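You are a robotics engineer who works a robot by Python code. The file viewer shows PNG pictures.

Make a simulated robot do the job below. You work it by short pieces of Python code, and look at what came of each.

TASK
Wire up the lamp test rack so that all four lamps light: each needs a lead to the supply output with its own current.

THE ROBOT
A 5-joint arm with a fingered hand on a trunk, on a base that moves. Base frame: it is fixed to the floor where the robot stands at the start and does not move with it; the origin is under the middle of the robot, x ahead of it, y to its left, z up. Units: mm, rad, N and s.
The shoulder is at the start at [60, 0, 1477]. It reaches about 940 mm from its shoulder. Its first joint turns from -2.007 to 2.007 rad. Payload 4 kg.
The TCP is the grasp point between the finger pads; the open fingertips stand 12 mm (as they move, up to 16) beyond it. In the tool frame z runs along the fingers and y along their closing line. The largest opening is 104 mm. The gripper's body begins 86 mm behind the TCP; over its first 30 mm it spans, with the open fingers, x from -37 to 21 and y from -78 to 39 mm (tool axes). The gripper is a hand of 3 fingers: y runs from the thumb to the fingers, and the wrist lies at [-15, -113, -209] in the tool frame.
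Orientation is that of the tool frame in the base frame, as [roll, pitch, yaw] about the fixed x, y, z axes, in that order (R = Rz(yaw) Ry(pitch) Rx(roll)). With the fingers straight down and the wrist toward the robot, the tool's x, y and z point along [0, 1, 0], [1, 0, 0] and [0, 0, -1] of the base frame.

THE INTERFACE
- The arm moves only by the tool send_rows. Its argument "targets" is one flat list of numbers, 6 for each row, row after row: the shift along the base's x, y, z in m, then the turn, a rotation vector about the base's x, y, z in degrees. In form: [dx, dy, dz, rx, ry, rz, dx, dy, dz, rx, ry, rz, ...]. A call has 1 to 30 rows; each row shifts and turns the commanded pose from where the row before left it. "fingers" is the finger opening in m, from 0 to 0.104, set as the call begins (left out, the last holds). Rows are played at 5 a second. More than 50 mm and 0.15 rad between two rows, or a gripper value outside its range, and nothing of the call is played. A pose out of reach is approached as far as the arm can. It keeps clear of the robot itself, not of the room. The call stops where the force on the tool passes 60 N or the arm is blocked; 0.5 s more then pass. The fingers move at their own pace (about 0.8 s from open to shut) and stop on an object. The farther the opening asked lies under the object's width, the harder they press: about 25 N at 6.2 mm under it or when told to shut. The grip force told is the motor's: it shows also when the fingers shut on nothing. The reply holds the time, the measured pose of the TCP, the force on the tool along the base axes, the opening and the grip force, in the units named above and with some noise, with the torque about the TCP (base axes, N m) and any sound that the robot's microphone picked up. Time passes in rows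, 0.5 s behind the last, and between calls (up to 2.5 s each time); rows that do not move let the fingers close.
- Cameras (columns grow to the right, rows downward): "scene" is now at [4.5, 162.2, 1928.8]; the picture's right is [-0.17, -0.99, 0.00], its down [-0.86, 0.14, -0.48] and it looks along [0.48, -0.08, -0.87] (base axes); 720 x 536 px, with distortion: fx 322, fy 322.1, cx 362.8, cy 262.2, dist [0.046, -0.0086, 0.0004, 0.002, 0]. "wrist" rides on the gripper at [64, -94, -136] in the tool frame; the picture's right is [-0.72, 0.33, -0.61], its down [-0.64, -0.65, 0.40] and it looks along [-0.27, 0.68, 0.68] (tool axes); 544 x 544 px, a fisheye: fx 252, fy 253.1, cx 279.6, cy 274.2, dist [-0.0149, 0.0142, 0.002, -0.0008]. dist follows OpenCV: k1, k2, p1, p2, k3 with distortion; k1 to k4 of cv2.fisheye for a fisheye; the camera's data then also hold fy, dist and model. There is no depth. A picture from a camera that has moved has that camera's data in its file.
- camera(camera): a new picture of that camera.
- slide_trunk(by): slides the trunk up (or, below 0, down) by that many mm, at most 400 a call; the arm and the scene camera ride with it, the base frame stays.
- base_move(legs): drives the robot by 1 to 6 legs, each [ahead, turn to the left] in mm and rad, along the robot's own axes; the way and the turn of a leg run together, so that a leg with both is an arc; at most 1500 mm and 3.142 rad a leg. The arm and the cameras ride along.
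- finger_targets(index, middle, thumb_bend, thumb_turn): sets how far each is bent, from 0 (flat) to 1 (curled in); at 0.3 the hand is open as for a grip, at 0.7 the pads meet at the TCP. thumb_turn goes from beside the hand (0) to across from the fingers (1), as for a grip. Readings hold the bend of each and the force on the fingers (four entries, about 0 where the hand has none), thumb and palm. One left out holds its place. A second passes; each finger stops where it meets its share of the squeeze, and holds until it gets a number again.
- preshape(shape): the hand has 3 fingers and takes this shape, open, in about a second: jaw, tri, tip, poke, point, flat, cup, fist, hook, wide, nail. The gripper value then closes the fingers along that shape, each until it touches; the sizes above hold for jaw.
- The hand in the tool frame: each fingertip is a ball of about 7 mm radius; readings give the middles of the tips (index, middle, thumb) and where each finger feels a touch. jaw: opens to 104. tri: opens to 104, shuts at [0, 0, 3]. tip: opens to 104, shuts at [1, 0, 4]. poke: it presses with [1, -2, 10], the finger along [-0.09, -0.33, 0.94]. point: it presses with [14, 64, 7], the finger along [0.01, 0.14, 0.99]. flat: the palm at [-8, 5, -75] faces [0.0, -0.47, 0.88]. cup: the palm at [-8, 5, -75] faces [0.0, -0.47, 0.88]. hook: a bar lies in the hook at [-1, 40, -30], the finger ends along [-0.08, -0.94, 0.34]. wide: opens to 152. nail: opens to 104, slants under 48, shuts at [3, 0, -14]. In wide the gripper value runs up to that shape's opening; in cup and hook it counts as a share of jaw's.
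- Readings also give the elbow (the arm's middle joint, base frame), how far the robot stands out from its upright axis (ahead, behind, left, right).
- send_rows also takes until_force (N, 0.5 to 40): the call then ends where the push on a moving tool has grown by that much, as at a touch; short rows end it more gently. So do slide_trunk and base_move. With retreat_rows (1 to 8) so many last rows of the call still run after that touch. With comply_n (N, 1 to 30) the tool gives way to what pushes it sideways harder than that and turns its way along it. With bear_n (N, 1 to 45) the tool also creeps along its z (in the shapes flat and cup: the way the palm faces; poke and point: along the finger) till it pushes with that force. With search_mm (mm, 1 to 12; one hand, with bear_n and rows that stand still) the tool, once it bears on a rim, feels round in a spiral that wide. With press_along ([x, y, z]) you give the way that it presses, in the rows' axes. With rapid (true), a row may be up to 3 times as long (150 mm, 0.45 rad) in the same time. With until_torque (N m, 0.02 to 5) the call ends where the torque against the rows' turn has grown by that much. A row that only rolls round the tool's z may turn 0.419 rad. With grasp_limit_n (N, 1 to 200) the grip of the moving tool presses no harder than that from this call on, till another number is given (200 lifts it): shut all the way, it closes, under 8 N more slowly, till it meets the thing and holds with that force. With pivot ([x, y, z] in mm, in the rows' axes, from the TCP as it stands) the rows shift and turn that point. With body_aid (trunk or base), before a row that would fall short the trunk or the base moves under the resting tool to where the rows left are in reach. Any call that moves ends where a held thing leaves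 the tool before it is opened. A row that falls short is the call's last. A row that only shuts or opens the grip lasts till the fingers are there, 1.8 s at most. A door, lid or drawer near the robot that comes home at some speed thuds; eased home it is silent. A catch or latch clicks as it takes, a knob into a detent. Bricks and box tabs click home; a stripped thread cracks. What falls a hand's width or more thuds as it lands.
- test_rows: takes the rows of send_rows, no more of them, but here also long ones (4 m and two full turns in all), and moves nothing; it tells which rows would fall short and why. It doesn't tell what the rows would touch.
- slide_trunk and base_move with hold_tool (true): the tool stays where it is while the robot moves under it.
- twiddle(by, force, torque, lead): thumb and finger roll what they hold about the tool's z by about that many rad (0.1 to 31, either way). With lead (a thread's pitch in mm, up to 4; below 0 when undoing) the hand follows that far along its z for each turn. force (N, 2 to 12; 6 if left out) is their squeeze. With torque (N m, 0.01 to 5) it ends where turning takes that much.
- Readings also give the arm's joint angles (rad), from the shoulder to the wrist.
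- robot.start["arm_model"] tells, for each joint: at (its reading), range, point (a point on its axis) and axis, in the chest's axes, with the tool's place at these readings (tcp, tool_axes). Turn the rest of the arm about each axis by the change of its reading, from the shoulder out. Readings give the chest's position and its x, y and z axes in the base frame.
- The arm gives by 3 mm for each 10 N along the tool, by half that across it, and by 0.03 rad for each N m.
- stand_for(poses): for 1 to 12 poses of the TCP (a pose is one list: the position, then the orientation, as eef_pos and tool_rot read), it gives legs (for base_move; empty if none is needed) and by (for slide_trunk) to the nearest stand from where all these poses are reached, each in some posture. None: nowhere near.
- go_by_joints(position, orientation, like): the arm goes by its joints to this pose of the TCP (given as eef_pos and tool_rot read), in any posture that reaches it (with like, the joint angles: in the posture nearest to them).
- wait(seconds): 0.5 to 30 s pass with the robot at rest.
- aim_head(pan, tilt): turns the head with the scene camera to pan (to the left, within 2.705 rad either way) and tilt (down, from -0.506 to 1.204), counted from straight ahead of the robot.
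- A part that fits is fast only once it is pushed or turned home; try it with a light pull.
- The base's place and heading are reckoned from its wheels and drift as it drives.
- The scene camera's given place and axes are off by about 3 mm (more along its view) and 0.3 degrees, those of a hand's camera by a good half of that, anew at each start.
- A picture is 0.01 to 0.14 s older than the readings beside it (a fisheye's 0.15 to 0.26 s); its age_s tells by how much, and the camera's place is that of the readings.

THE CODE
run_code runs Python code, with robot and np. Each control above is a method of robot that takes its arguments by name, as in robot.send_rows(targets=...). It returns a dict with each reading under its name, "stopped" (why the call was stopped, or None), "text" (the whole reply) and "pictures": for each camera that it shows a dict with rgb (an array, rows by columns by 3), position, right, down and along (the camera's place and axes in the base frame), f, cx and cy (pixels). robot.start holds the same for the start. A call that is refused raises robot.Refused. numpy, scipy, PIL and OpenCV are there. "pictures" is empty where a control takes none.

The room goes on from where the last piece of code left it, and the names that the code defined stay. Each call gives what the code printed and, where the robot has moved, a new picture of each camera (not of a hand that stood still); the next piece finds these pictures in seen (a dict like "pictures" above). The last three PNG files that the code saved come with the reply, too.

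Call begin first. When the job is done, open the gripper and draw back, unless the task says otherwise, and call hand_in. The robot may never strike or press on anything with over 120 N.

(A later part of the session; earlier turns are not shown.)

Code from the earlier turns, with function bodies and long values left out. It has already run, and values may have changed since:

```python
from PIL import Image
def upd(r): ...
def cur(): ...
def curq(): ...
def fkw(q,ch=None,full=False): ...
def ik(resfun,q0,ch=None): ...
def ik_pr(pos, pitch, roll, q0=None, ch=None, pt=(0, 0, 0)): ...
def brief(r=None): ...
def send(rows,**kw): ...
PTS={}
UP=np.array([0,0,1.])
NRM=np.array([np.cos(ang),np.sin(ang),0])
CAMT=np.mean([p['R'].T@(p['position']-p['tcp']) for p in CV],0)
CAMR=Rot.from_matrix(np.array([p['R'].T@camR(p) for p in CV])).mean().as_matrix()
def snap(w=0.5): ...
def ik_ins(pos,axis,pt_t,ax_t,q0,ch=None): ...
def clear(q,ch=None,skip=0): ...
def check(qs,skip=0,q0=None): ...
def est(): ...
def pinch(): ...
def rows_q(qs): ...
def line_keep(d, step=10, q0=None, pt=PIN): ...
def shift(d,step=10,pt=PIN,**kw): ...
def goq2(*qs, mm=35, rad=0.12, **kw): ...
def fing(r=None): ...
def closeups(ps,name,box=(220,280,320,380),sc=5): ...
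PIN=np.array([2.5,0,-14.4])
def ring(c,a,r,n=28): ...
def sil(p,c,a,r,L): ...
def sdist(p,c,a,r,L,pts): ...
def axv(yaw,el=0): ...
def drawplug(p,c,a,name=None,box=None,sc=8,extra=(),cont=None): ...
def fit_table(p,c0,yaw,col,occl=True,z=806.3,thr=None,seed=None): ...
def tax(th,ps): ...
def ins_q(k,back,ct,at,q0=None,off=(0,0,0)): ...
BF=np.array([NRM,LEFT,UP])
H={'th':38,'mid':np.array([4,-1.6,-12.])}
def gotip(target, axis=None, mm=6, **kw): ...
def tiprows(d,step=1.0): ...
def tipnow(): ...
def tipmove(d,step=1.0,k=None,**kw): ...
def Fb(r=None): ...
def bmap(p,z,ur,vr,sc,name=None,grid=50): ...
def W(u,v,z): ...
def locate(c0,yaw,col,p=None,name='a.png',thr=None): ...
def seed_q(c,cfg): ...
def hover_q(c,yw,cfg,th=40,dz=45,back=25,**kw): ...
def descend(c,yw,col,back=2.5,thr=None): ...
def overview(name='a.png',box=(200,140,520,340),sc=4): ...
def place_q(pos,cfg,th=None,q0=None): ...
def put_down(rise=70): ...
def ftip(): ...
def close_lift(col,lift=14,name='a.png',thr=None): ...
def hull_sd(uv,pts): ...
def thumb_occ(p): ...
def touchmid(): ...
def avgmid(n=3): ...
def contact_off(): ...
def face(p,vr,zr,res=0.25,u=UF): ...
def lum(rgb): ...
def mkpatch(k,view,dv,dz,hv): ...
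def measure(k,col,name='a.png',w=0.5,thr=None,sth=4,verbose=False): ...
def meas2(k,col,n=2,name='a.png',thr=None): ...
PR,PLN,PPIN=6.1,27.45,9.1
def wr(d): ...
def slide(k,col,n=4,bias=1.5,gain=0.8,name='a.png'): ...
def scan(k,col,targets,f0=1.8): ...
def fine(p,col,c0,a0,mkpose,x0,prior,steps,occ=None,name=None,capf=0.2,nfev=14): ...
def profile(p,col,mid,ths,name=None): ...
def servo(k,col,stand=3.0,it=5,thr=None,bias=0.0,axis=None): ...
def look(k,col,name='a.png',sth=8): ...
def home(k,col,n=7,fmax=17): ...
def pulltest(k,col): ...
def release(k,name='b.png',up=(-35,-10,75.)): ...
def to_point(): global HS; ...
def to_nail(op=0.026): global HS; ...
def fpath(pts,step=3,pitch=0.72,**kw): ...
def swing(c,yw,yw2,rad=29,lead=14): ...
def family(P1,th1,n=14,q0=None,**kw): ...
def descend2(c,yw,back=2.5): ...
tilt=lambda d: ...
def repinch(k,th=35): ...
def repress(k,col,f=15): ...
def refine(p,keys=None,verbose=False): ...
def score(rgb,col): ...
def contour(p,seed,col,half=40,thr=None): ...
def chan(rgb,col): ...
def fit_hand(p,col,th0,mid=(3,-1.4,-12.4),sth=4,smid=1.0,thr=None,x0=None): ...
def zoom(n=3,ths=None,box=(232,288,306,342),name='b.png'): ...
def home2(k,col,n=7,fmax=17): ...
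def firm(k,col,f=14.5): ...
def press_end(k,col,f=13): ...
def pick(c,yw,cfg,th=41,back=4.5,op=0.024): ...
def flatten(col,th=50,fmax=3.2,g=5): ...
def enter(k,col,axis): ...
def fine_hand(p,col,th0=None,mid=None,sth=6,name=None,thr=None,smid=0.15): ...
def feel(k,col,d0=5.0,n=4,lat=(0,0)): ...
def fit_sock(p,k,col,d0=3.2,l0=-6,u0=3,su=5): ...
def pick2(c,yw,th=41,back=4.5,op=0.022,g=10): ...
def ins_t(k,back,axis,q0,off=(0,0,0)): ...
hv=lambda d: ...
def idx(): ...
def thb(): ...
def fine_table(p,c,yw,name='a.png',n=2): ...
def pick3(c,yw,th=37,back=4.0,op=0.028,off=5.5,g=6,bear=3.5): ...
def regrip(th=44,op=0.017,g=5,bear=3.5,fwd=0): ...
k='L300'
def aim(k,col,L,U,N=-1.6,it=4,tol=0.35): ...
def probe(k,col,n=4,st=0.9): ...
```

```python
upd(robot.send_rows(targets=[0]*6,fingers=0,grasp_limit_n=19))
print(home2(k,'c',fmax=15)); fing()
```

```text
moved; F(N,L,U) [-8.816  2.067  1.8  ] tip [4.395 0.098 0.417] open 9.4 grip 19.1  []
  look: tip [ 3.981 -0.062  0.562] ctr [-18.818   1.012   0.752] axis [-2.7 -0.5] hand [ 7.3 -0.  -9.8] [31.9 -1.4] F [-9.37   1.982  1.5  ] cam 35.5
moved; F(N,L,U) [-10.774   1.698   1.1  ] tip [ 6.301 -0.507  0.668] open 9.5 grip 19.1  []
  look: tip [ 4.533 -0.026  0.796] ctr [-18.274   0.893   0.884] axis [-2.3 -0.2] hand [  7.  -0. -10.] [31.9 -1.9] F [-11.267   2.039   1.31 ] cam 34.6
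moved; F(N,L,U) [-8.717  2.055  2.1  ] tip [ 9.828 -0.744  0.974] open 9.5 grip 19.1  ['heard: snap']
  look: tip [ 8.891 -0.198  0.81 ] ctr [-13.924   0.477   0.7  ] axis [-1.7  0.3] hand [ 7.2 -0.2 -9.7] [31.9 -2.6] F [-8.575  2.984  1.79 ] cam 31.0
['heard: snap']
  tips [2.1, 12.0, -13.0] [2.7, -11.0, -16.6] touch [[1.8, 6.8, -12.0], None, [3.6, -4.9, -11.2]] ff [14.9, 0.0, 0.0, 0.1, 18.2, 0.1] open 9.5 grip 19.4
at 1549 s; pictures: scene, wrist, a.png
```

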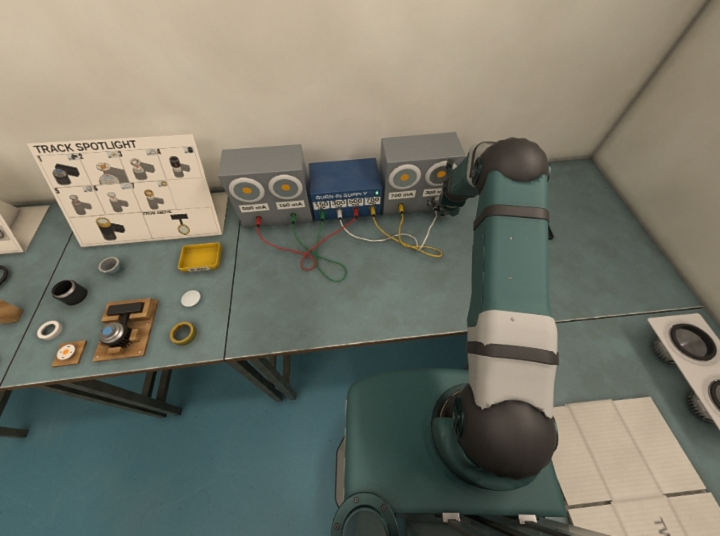

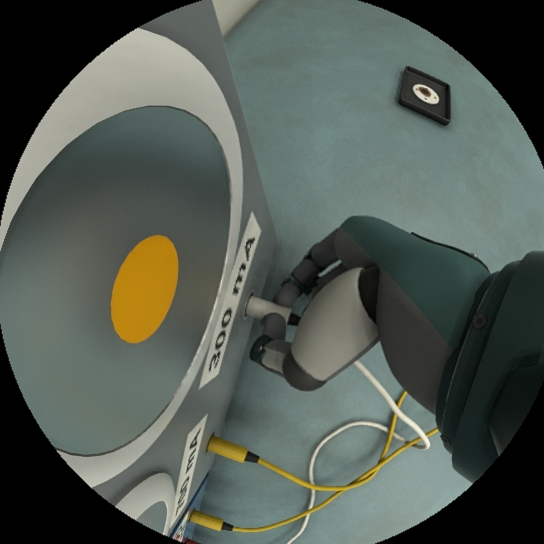

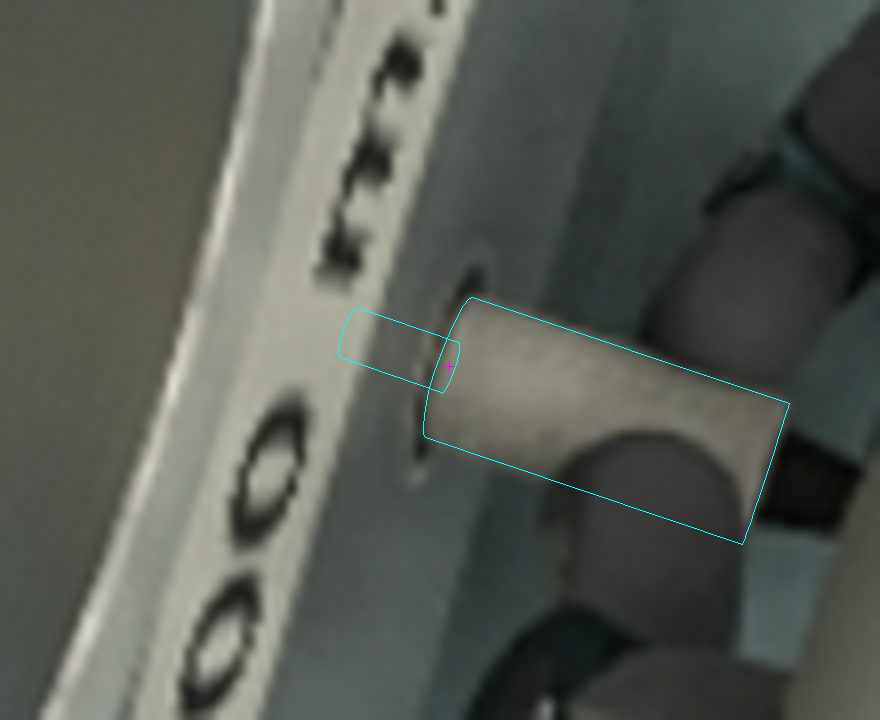

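```python
firm(k,'c',12); pulltest(k,'c'); fing(); press_end(k,'c',11.5); fing()
```

```text
moved; F(N,L,U) [-10.691   2.393   1.6  ] tip [10.58  -1.028  1.855] open 9.5 grip 19.1  []
  look: tip [ 8.876 -0.16   0.845] ctr [-13.94    0.461   0.688] axis [-1.6  0.4] hand [ 7.2 -0.2 -9.8] [31.9 -2.8] F [-10.895   2.367   2.44 ] cam 30.8
moved; F(N,L,U) [-12.089   1.654   0.9  ] tip [10.853 -1.245  2.121] open 9.5 grip 18.9  []
  look: tip [ 9.073 -0.274  1.392] ctr [-13.747   0.204   1.233] axis [-1.2  0.4] hand [ 7.1 -0.2 -9.9] [32.  -3.2] F [-12.44    1.918   1.34 ] cam 30.0
pull [4.806 1.608 2.77 ]
  look: tip [ 8.251 -0.056  0.6  ] ctr [-14.568   0.452   0.428] axis [-1.3  0.4] hand [ 8.3  0.  -9.3] [31.9 -2.9] F [4.757 1.362 2.53 ] cam 32.6
rest [-0.878  2.331  1.09 ]
  tips [2.3, 11.4, -14.2] [3.1, -9.3, -14.9] touch [[1.8, 7.2, -11.3], None, [3.4, -4.5, -10.2]] ff [14.9, 0.1, 0.0, 0.0, 17.1, 0.0] open 7.3 grip 19.2
  look: tip [ 9.102 -0.408  1.116] ctr [-13.719   0.017   1.   ] axis [-1.1  0.3] hand [  6.7  -0.2 -10.1] [32.  -3.4] F [-12.816   1.973   2.59 ] cam 29.1
  look: tip [7.31  0.109 1.621] ctr [-15.44    1.912   2.014] axis [-4.5 -1. ] hand [ 5.6 -1.4 -9.6] [31.3  0.3] F [-3.372 -2.415  0.66 ] cam 31.3
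  tips [5.4, 11.7, -15.1] [4.6, -12.1, -14.1] touch [[0.9, 5.1, -11.4], None, [2.5, -7.0, -7.2]] ff [17.3, 0.1, 0.0, 0.0, 16.1, 0.0] open 8.5 grip 19.0
at 1574 s; pictures: scene, wrist, a.png
```

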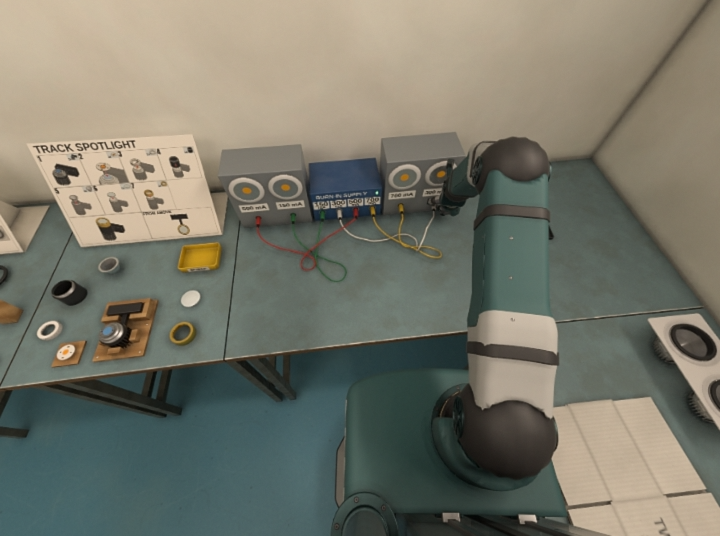

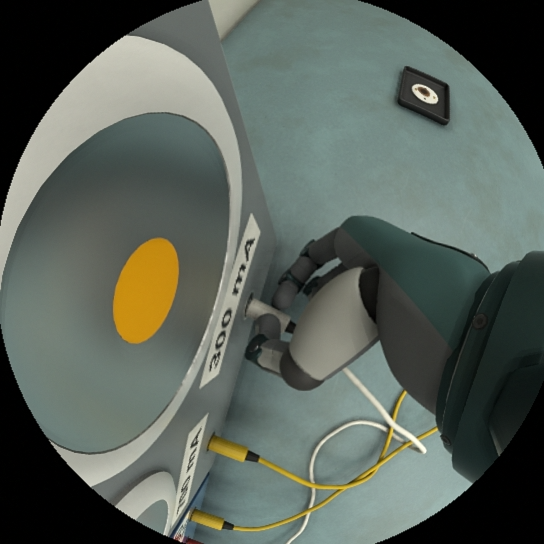

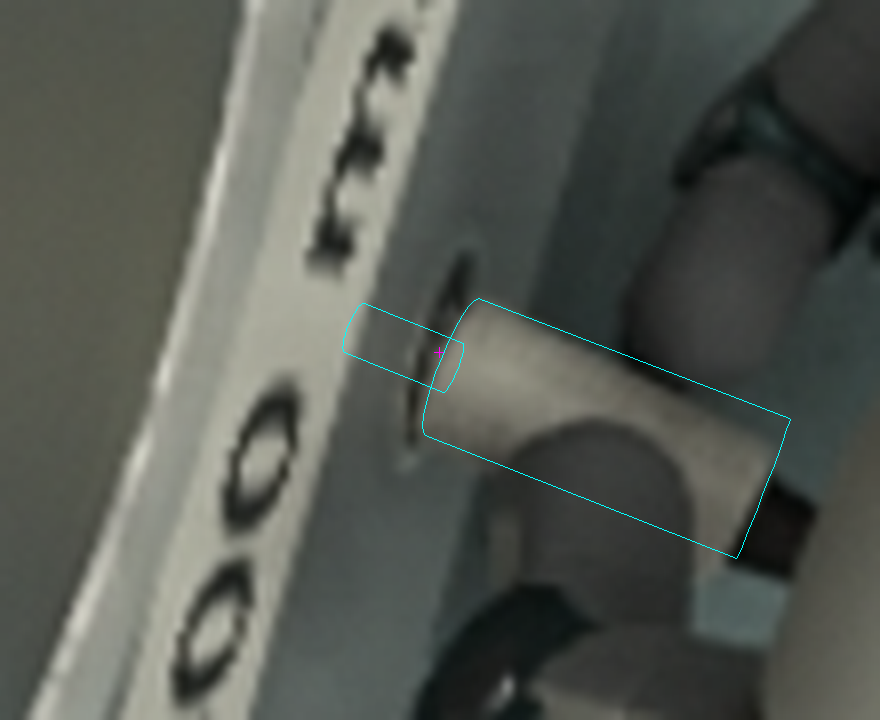

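```python
r=upd(robot.send_rows(targets=[0]*6*3,fingers=0.021)); fing(); print([l for l in r['text'].split('\n') if 'heard' in l])
p1=refine(snap()); drawplug(p1,PTS[k]-NRM*PLN/2,NRM,'a.png'); print(Fb())
```

```text
tips [1.9, 18.1, -13.0] [2.9, -18.0, -14.6] touch None ff [0.0, 0.0, 0.0, 0.1, 0.1, 0.0] open 20.9 grip 0.0
[]
[-0.397 -0.033  0.1  ]
at 1577 s; pictures: scene, wrist, a.png
```

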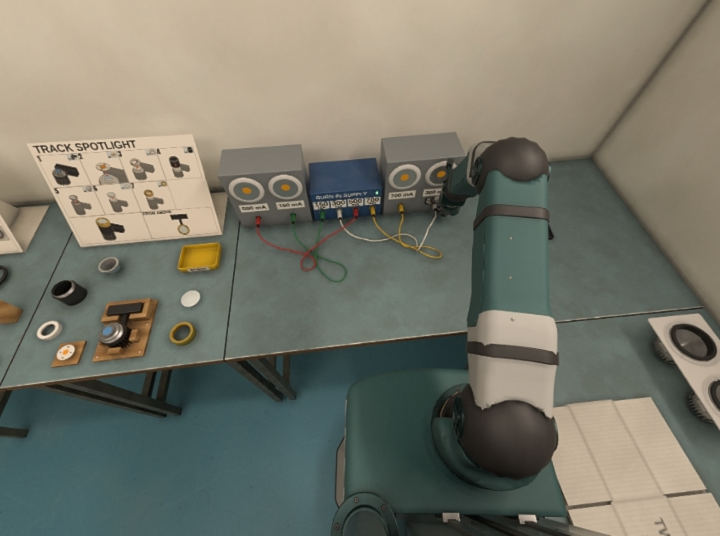

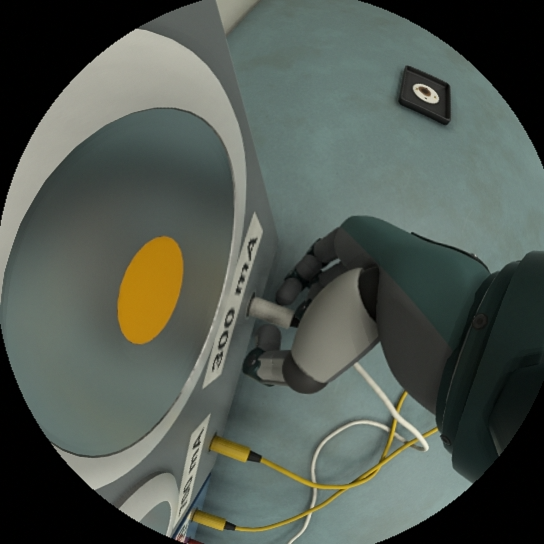

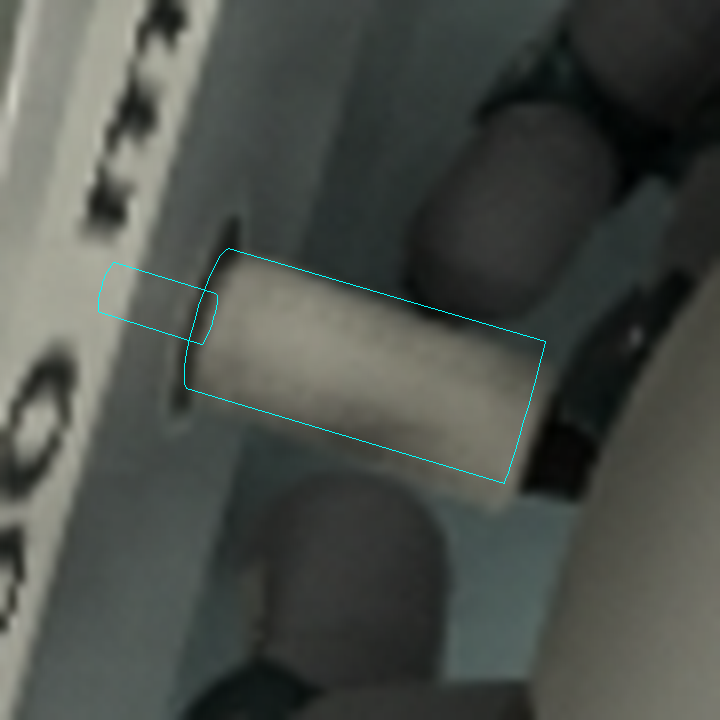

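```python
upd(robot.finger_targets(middle=1.0)); p=refine(snap())
cs,as_=fit_sock(p,k,'c',d0=7.9,l0=-4,u0=0,su=2); drawplug(p,cs,as_,'a.png')
print('axis in tool',p['R'].T@as_,np.degrees(np.arctan2((p['R'].T@as_)[2],(p['R'].T@as_)[0])),'cam',(PTS[k]-p['position'])@NRM)
midT=np.array([3,-1.0,-14.8]); d=(cs-as_*5.5)-(p['tcp']+p['R']@midT); print('move',BF@d)
```

```text
depth 7.93 tiltL -4.2 tiltU 1.3 off 0.05 cost 76 in tool [ 4.68   0.904 -9.376]
axis in tool [ 0.868 -0.024  0.495] 29.696918881835444 cam 29.847582962886943
move [-1.245  0.842 -4.332]
at 1578 s; pictures: scene, wrist, a.png
```

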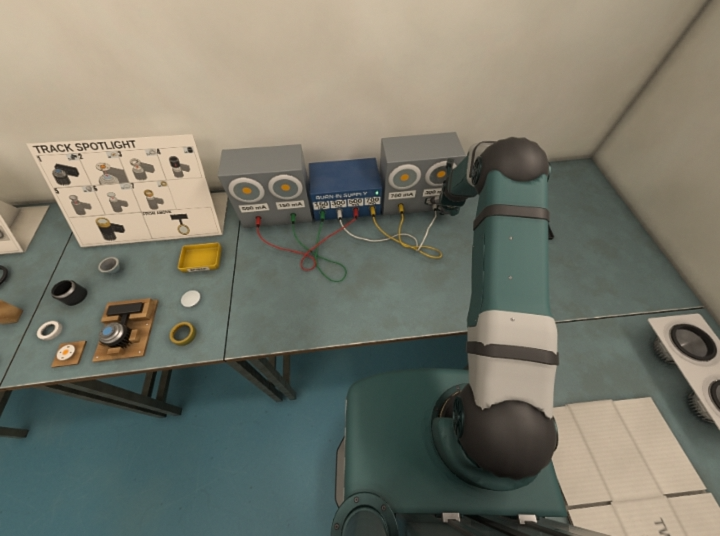

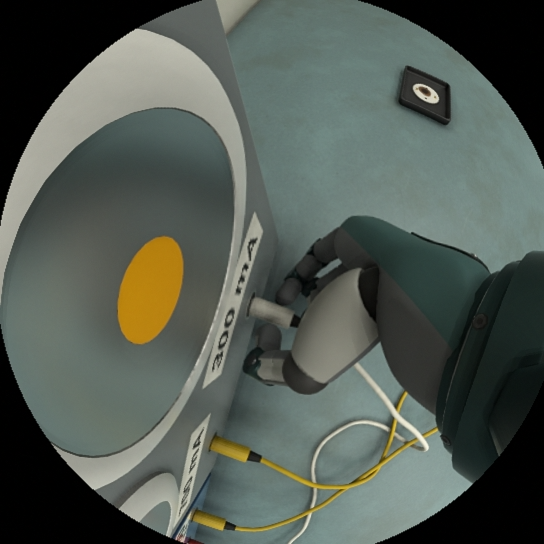

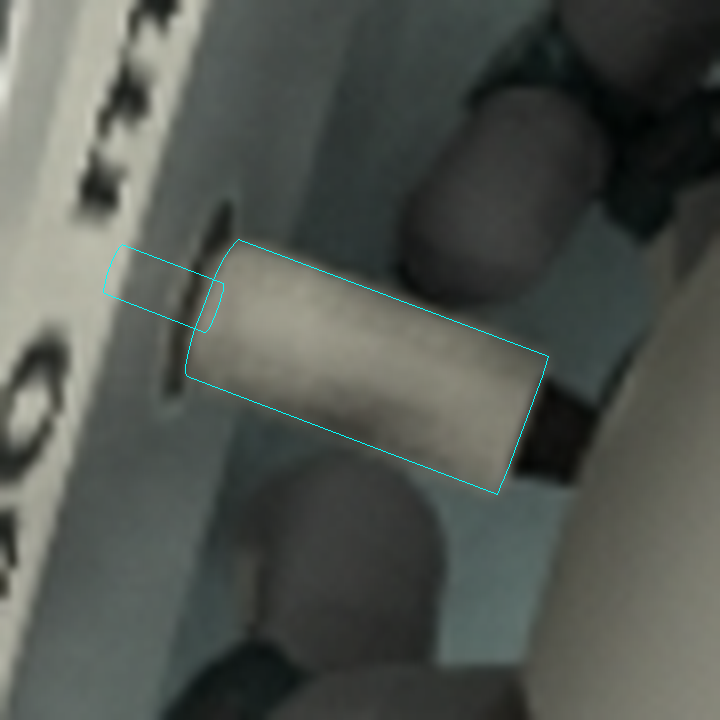

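```python
at=tax(np.radians(33),np.radians(-3)); ctT=midT+at*5.5
P_,R_=fkw(curq()); off=(P_+R_@midT)-(p['tcp']+p['R']@midT)
q,e=ik_ins(cs-as_*5.5+off,NRM,midT,at,curq()); print(q-curq(),e,clear(q,skip=2))
r=goq2(q,mm=2,rad=0.02,until_force=3); brief(); fing()
for i in range(3):
    p=refine(snap()); d=(cs-as_*5.5)-(p['tcp']+p['R']@midT); print('err',BF@d,'cam',(PTS[k]-p['position'])@NRM)
    if np.linalg.norm(d)<0.9: break
    r=send(rows_q(line_keep(d*0.8,1)),until_force=3)
cs,as_=fit_sock(p,k,'c',d0=7.9,l0=-4,u0=0,su=2); drawplug(p,cs,as_,'a.png'); fing()
```

```text
[-0.     0.006  0.006 -0.019 -0.02 ] 2.5208885876866226e-13 ((np.float64(22.331745294683856), '3'), (np.float64(1.5020911977519518), '5'))
t 1579.0 pos [732.4, -48.8, 831.5] q [0.12  1.091 1.419 0.204 1.721] F [-0.6, 0.5, -0.7] open 20.5 grip 0.1  
  tips [2.9, 16.6, -12.1] [2.9, -18.0, -14.6] touch None ff [0.0, 0.1, 0.0, 0.0, 0.0, 0.0] open 20.5 grip 0.1
err [0.123 0.262 0.323] cam 31.597208802273098
depth 7.94 tiltL -3.8 tiltU 1.4 off 0.12 cost 60 in tool [  7.944  -1.398 -12.145]
  tips [2.9, 16.6, -12.1] [2.9, -18.0, -14.6] touch None ff [0.0, 0.0, 0.0, 0.0, 0.1, 0.0] open 20.5 grip 0.0
at 1580 s; pictures: scene, wrist, a.png
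```

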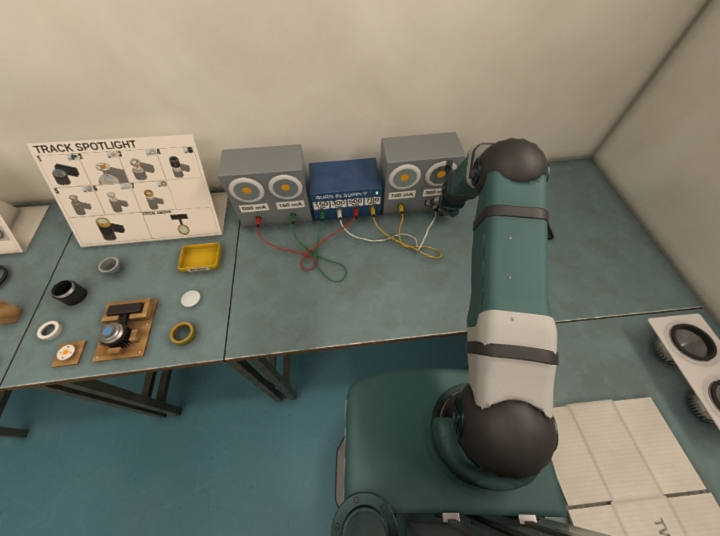

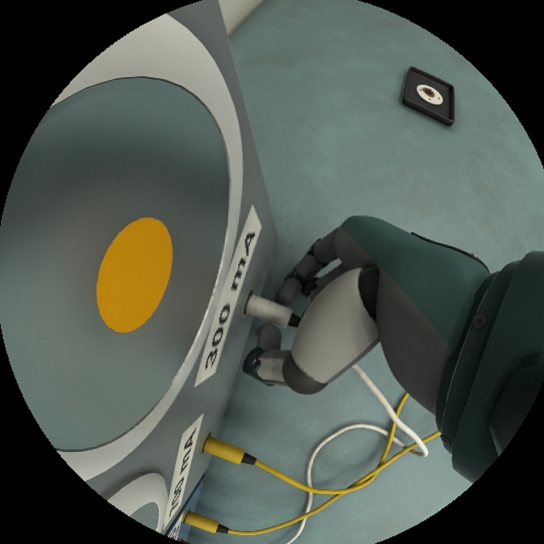

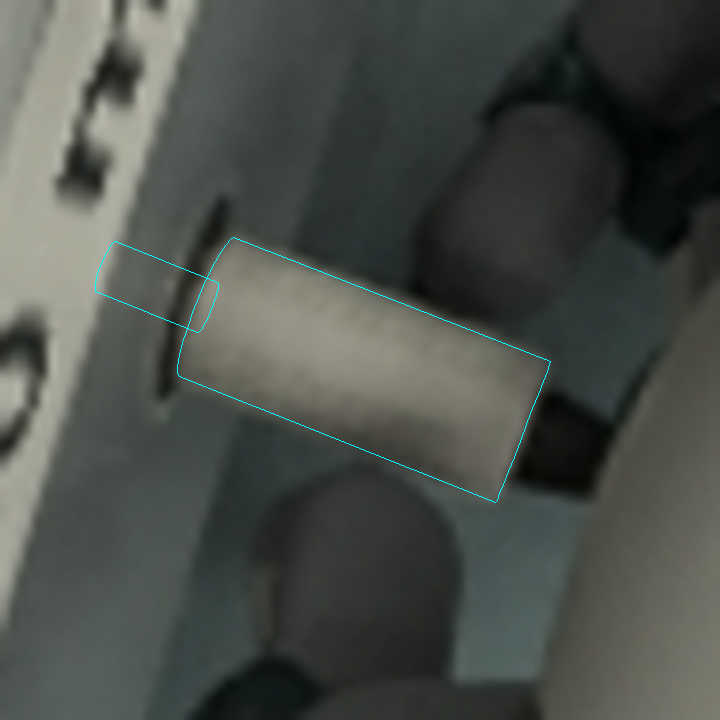

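```python
for g in (6,12): r=upd(robot.send_rows(targets=[0]*6*4,fingers=0,grasp_limit_n=g)); fing()
print(avgmid(3))
a_t=p['R'].T@as_; H['th']=32.5; H['lock']=32.5; H['ct0']=np.array([7.9,-2.2,-12.0]); H['an0']=np.array([32.5,-1.])
look(k,'c')
upd(robot.send_rows(targets=[0]*6*2,fingers=0,grasp_limit_n=20))
for i in range(7):
    e=BF@(H['c']-PTS[k]); F=Fb()
    r=tipmove([1.4,np.clip(-0.5*e[1]+0.08*F[1],-0.6,0.6),np.clip(0.12*F[2],-0.5,0.5)],0.7); look(k,'c'); fing()
    if Fb()[0]<-12.5: break
```

```text
tips [3.0, 11.3, -13.9] [2.9, -13.5, -16.0] touch [[2.5, 5.7, -13.9], None, [3.2, -6.6, -14.9]] ff [3.7, 0.0, 0.0, 0.0, 3.1, 0.1] open 8.9 grip 2.9
  tips [4.1, 11.2, -14.3] [2.9, -13.5, -16.0] touch [[4.1, 6.2, -13.6], None, [2.8, -6.7, -15.1]] ff [5.2, 0.0, 0.1, 0.0, 4.2, 0.1] open 8.6 grip 4.8
[  3.583  -0.6   -14.567]
  look: tip [ 7.506  0.034 -0.497] ctr [-15.288   1.221  -0.636] axis [-3.   0.3] hand [  7.4  -1.3 -11.9] [30.7 -0.9] F [-0.52  -1.227 -0.54 ] cam 31.7
moved; F(N,L,U) [-3.904 -0.639  0.1  ] tip [10.384 -0.505 -2.89 ] open 7.6 grip 20.4  []
  look: tip [ 7.867 -0.079 -1.226] ctr [-14.953   0.377  -1.139] axis [-1.1 -0.2] hand [  7.1  -1.1 -12. ] [32.3 -2.1] F [-4.726 -1.195  0.01 ] cam 31.1
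  tips [4.8, 10.8, -13.5] [2.4, -11.2, -16.1] touch [[5.9, 6.1, -13.0], None, [5.0, -7.5, -14.6]] ff [18.4, 0.0, 0.0, 0.0, 16.4, 0.0] open 6.9 grip 19.9
moved; F(N,L,U) [-7.161 -1.758 -1.2  ] tip [11.127 -1.11  -2.495] open 6.9 grip 19.9  []
  look: tip [ 7.975  0.024 -0.69 ] ctr [-14.848   0.313  -0.696] axis [-0.7  0. ] hand [  7.1  -1.1 -12.1] [32.4 -2.6] F [-6.766 -2.158 -1.37 ] cam 30.7
  tips [4.8, 10.8, -13.5] [2.4, -11.2, -16.1] touch [[6.8, 5.5, -12.7], None, [4.4, -7.1, -15.1]] ff [19.3, 0.0, 0.0, 0.0, 15.6, 0.0] open 6.9 grip 19.8
moved; F(N,L,U) [-8.582 -0.177  0.2  ] tip [10.941 -1.295 -2.988] open 6.9 grip 20.0  []
  look: tip [ 8.056 -0.044 -0.879] ctr [-14.768   0.182  -0.944] axis [-0.6  0.2] hand [  7.1  -1.1 -12.1] [32.4 -2.8] F [-7.641 -0.804 -0.34 ] cam 30.8
  tips [4.8, 10.8, -13.5] [2.4, -11.2, -16.1] touch [[6.5, 5.9, -13.2], None, [4.1, -7.0, -14.7]] ff [18.5, 0.0, 0.0, 0.1, 17.0, 0.1] open 6.9 grip 20.0
moved; F(N,L,U) [-12.732   1.329   0.4  ] tip [11.683 -0.335 -4.644] open 6.8 grip 19.3  []
  look: tip [ 8.502 -0.024 -1.798] ctr [-14.318   0.484  -1.717] axis [-1.3 -0.2] hand [  6.9  -1.1 -12.2] [32.3 -1.9] F [-11.473   0.744   0.05 ] cam 30.3
  tips [5.1, 8.8, -14.5] [2.4, -11.2, -16.1] touch [[4.7, 6.2, -14.6], None, [5.4, -6.9, -14.6]] ff [18.8, 0.0, 0.1, 0.1, 19.3, 0.1] open 6.8 grip 18.9
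moved; F(N,L,U) [-14.047   1.285   0.5  ] tip [12.523 -0.21  -3.858] open 6.8 grip 20.6  []
  look: tip [ 8.864  0.033 -1.172] ctr [-13.959   0.017  -1.429] axis [0.  0.6] hand [  7.   -1.  -12.3] [32.3 -3.5] F [-13.995   1.38    0.04 ] cam 29.9
  tips [5.1, 8.8, -14.5] [2.4, -11.2, -16.1] touch [[5.4, 6.0, -13.2], None, [5.3, -7.2, -14.4]] ff [19.1, 0.0, 0.1, 0.1, 20.3, 0.0] open 6.8 grip 19.9
at 1592 s; pictures: scene, wrist, a.png
```

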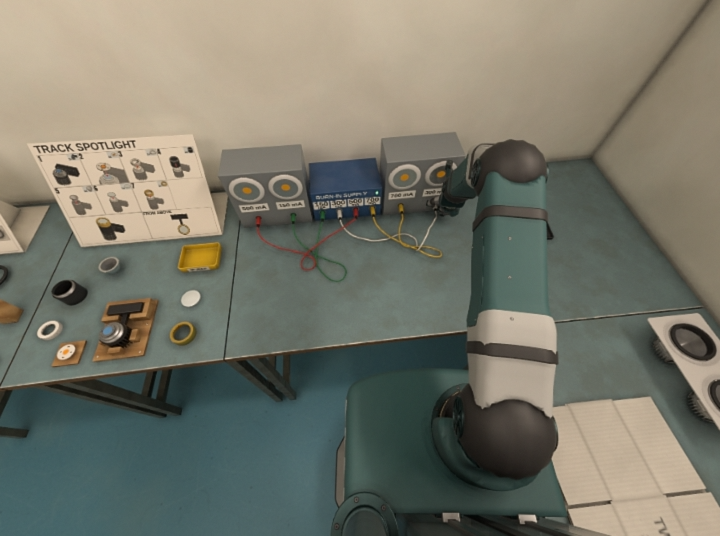

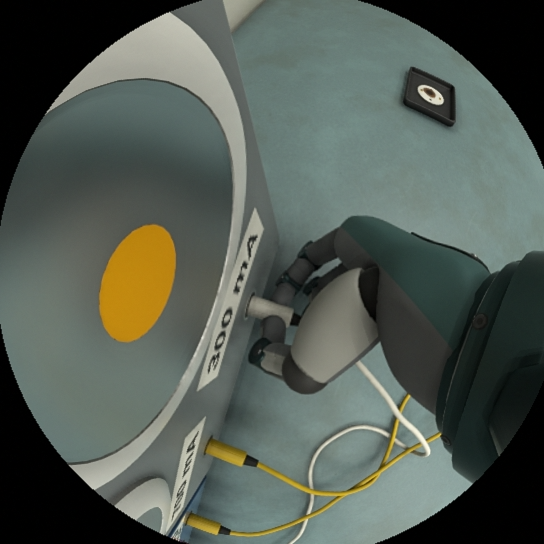

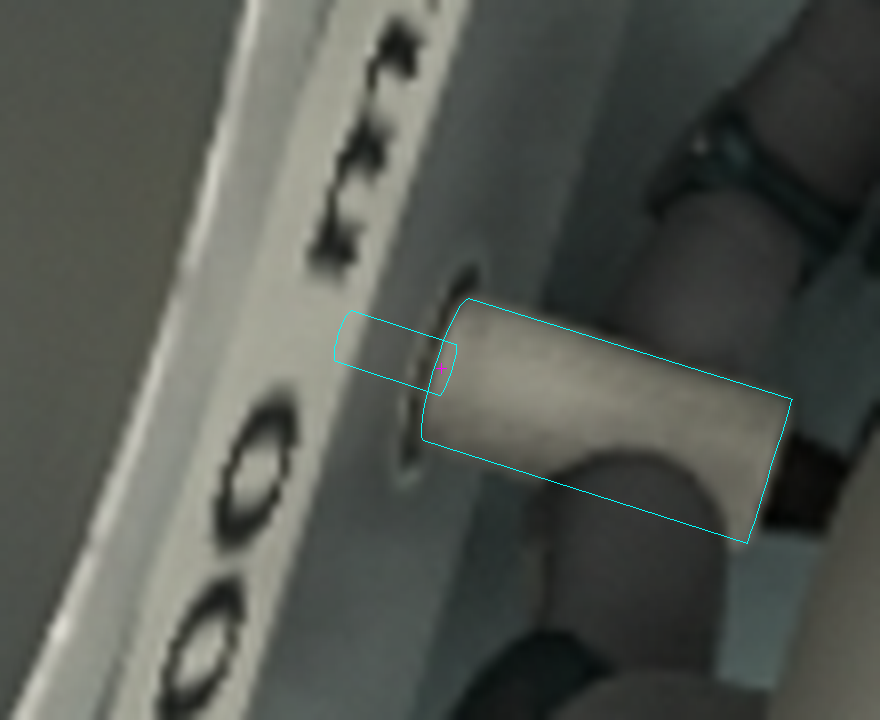

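```python
for i in range(2):
    F=Fb(); r=tipmove([0.9,0.0,0.7],0.6); look(k,'c'); 
    if Fb()[0]<-16: break
for i in range(9):
    F=Fb()
    if F[0]>-3.0: break
    r=send(tiprows([-1.4 if F[0]<-7 else -0.9,np.clip(0.2*F[1],-0.5,0.5),np.clip(0.2*F[2],-0.5,0.5)],0.7)); upd(robot.wait(seconds=0.5))
look(k,'c'); fing()
```

```text
moved; F(N,L,U) [-16.168   1.238   0.6  ] tip [11.813 -0.883 -2.938] open 6.8 grip 19.8  []
  look: tip [ 9.421 -0.059 -0.74 ] ctr [-13.402  -0.206  -1.047] axis [0.4 0.8] hand [  7.   -1.2 -12.2] [32.5 -3.8] F [-16.079   2.144   0.53 ] cam 29.5
  look: tip [ 8.671  0.017 -0.546] ctr [-14.146   0.609  -0.743] axis [-1.5  0.5] hand [  8.5  -0.8 -11.5] [31.6 -2. ] F [-0.378 -1.133  0.5  ] cam 32.2
  tips [2.7, 8.5, -13.3] [5.5, -12.9, -16.5] touch [[4.3, 4.6, -14.0], None, [5.1, -7.1, -14.5]] ff [11.9, 0.1, 0.0, 0.0, 11.1, 0.1] open 6.1 grip 10.1
at 1602 s; pictures: scene, wrist, a.png
```

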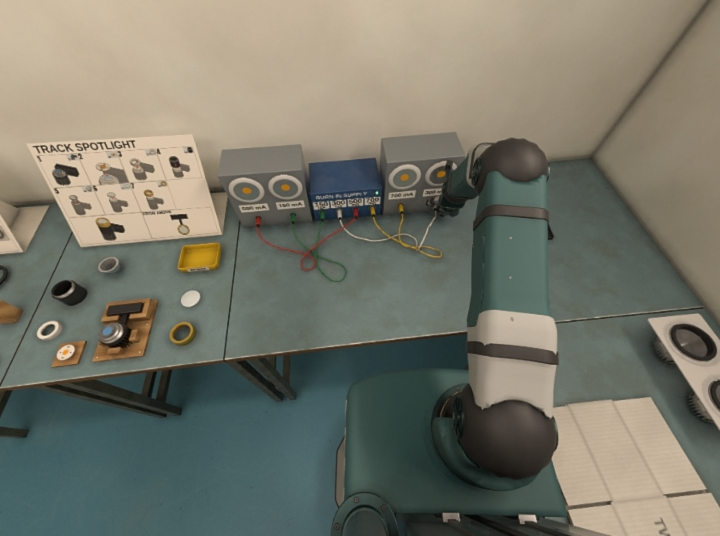

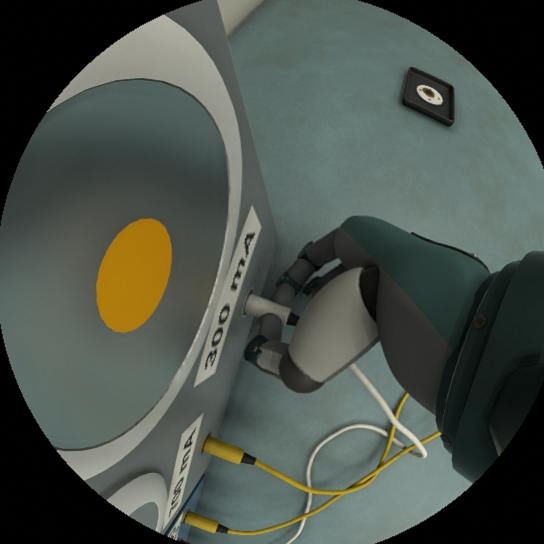

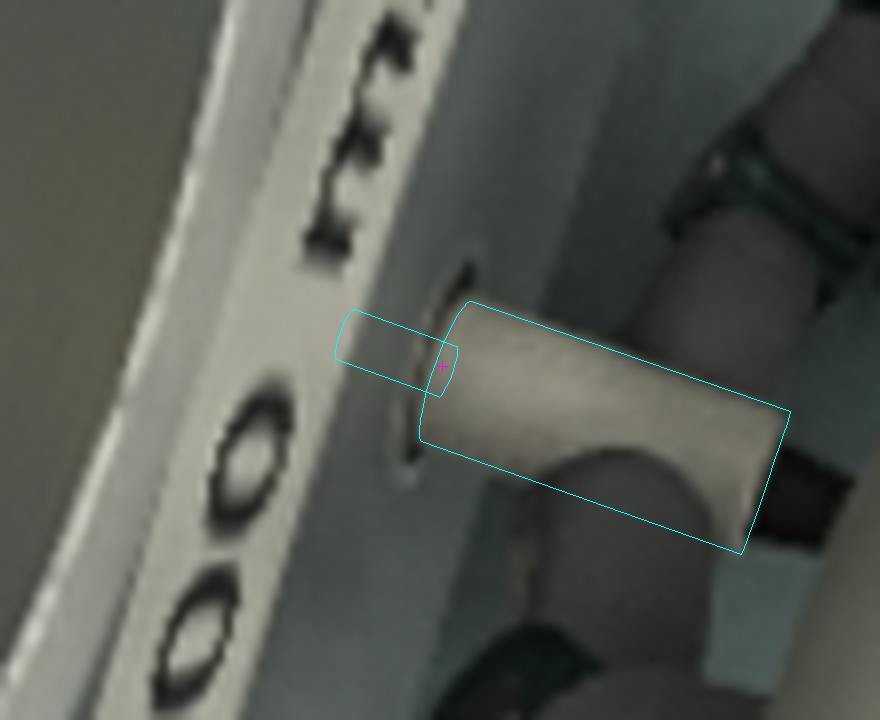

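```python
r=upd(robot.send_rows(targets=[0]*6*3,fingers=0.021)); upd(robot.finger_targets(middle=1.0)); fing()
p=refine(snap()); cs,as_=fit_sock(p,k,'c',d0=8.8,l0=-1,u0=0,su=2); drawplug(p,cs,as_,'a.png')
P_,R_=est(); d=-R_[:,2]*40+UP*3; r=send(rows_q(line_keep(d,5)),until_force=4); brief()
if not r['stopped']: r=shift(BF.T@np.array([-25,-5,45.]),12,until_force=5); brief()
p=refine(snap()); drawplug(p,PTS[k]-NRM*PLN/2,NRM,'b.png'); H['lock']=None
```

```text
tips [1.8, 17.8, -13.9] [1.4, -19.1, -14.8] touch None ff [0.0, 0.0, 0.0, 0.0, 0.1, 0.0] open 21.7 grip 0.0
depth 8.65 tiltL -3.0 tiltU 2.8 off 0.03 cost 86 in tool [  8.585  -1.256 -11.615]
t 1607.2 pos [712.9, -70.2, 862.5] q [0.157 0.988 1.531 0.195 1.689] F [-0.3, 0.5, -0.6] open 21.7 grip 0.1  
t 1609.7 pos [689.9, -79.7, 908.7] q [0.176 0.841 1.665 0.208 1.672] F [0.2, -0.3, 0.2] open 21.7 grip 0.1
at 1610 s; pictures: scene, wrist, a.png, b.png
```

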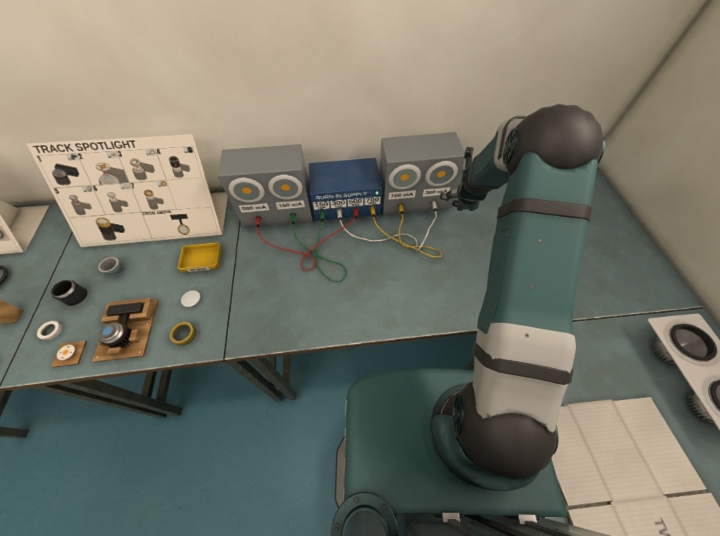

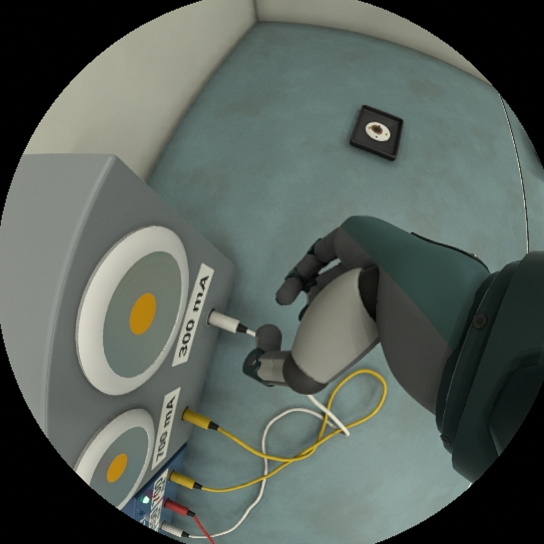

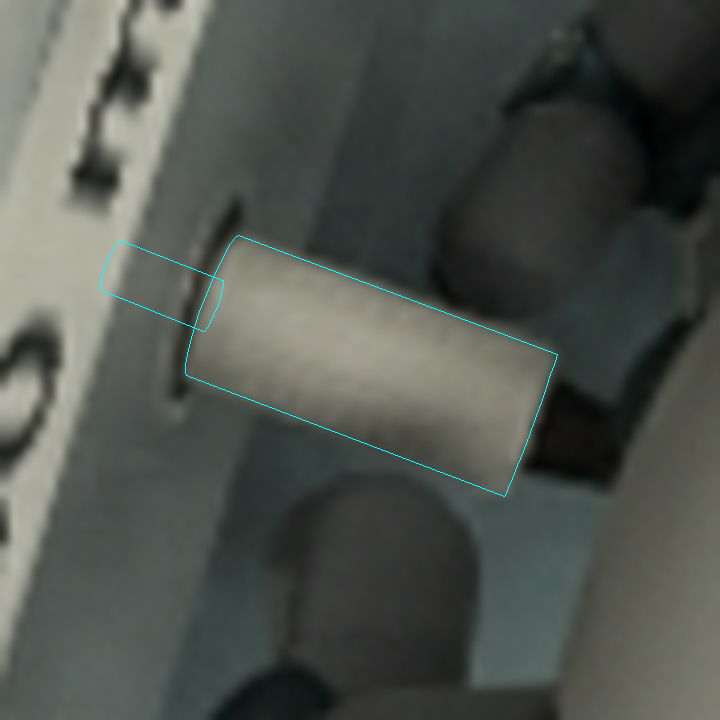

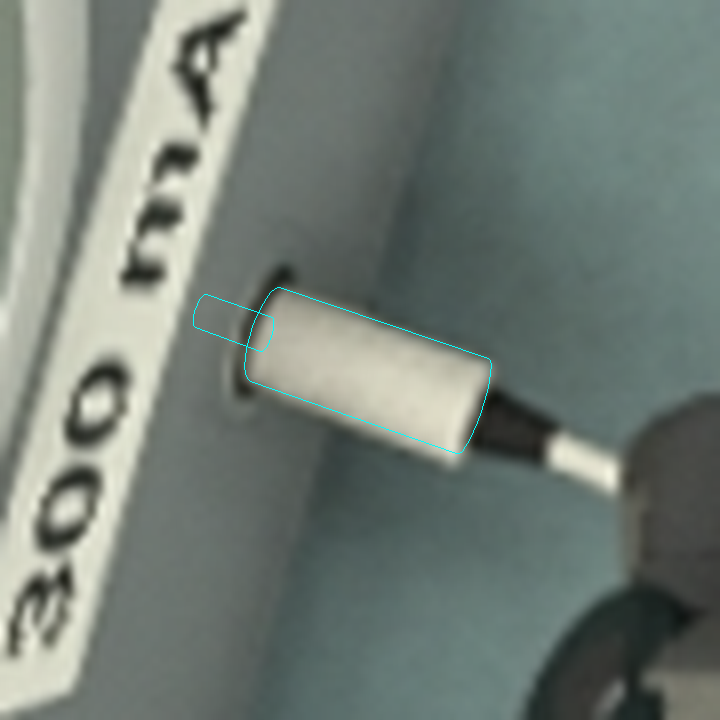

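```python
def view_q(campos,target,q0):
    def f(p,R,q):
        c_=p+R@CAMT; al=R@CAMR[:,2] if CAMR.shape==(3,3) else None
        d=target-c_; d/=np.linalg.norm(d)
        return np.r_[c_-campos,150*(al-d)]
    return ik(f,q0,None)
print(CAMR)
qv,e=view_q(W(470,120,1000),W(736,130,880),np.array([-0.3,0.8,1.8,-0.3,0.2])); print(qv,e,clear(qv))
qm,e=ik_pr(W(580,-120,990),0.5,1.0,curq(),pt=PIN); print(qm,clear(qm)); print(check([qm,qv]))
```

```text
[[-0.719 -0.641 -0.268]
 [ 0.326 -0.653  0.684]
 [-0.613  0.404  0.679]]
[-0.308  0.707  2.044 -0.477 -0.624] 3.856762024992943e-13 ((np.float64(114.5093353729327), '5'), (np.float64(85.67283074978208), '2'))
[0.153 0.497 2.049 0.095 1.   ] ((np.float64(177.03826661140363), '0'), (np.float64(127.79612538717072), '2'))
clear bench 98 (3) rack 49 (5)
48.61100100948124
at 1610 s; pictures: none, as the robot has not moved
```

```python
r=goq2(qm,qv,mm=30,rad=0.11); brief(); p=refine(snap(1.0))
Image.fromarray(p['rgb']).resize((1088,1088),Image.BICUBIC).save('b.png')
s_=overview('a.png',box=(205,120,485,295),sc=5)
```

```text
t 1615.8 pos [609.5, 166.8, 919.0] q [-0.309  0.709  2.04  -0.478 -0.634] F [-0.1, 0.2, 0.0] open 21.7 grip 0.1  
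(no refine)
at 1617 s; pictures: scene, wrist, b.png, a.png
```

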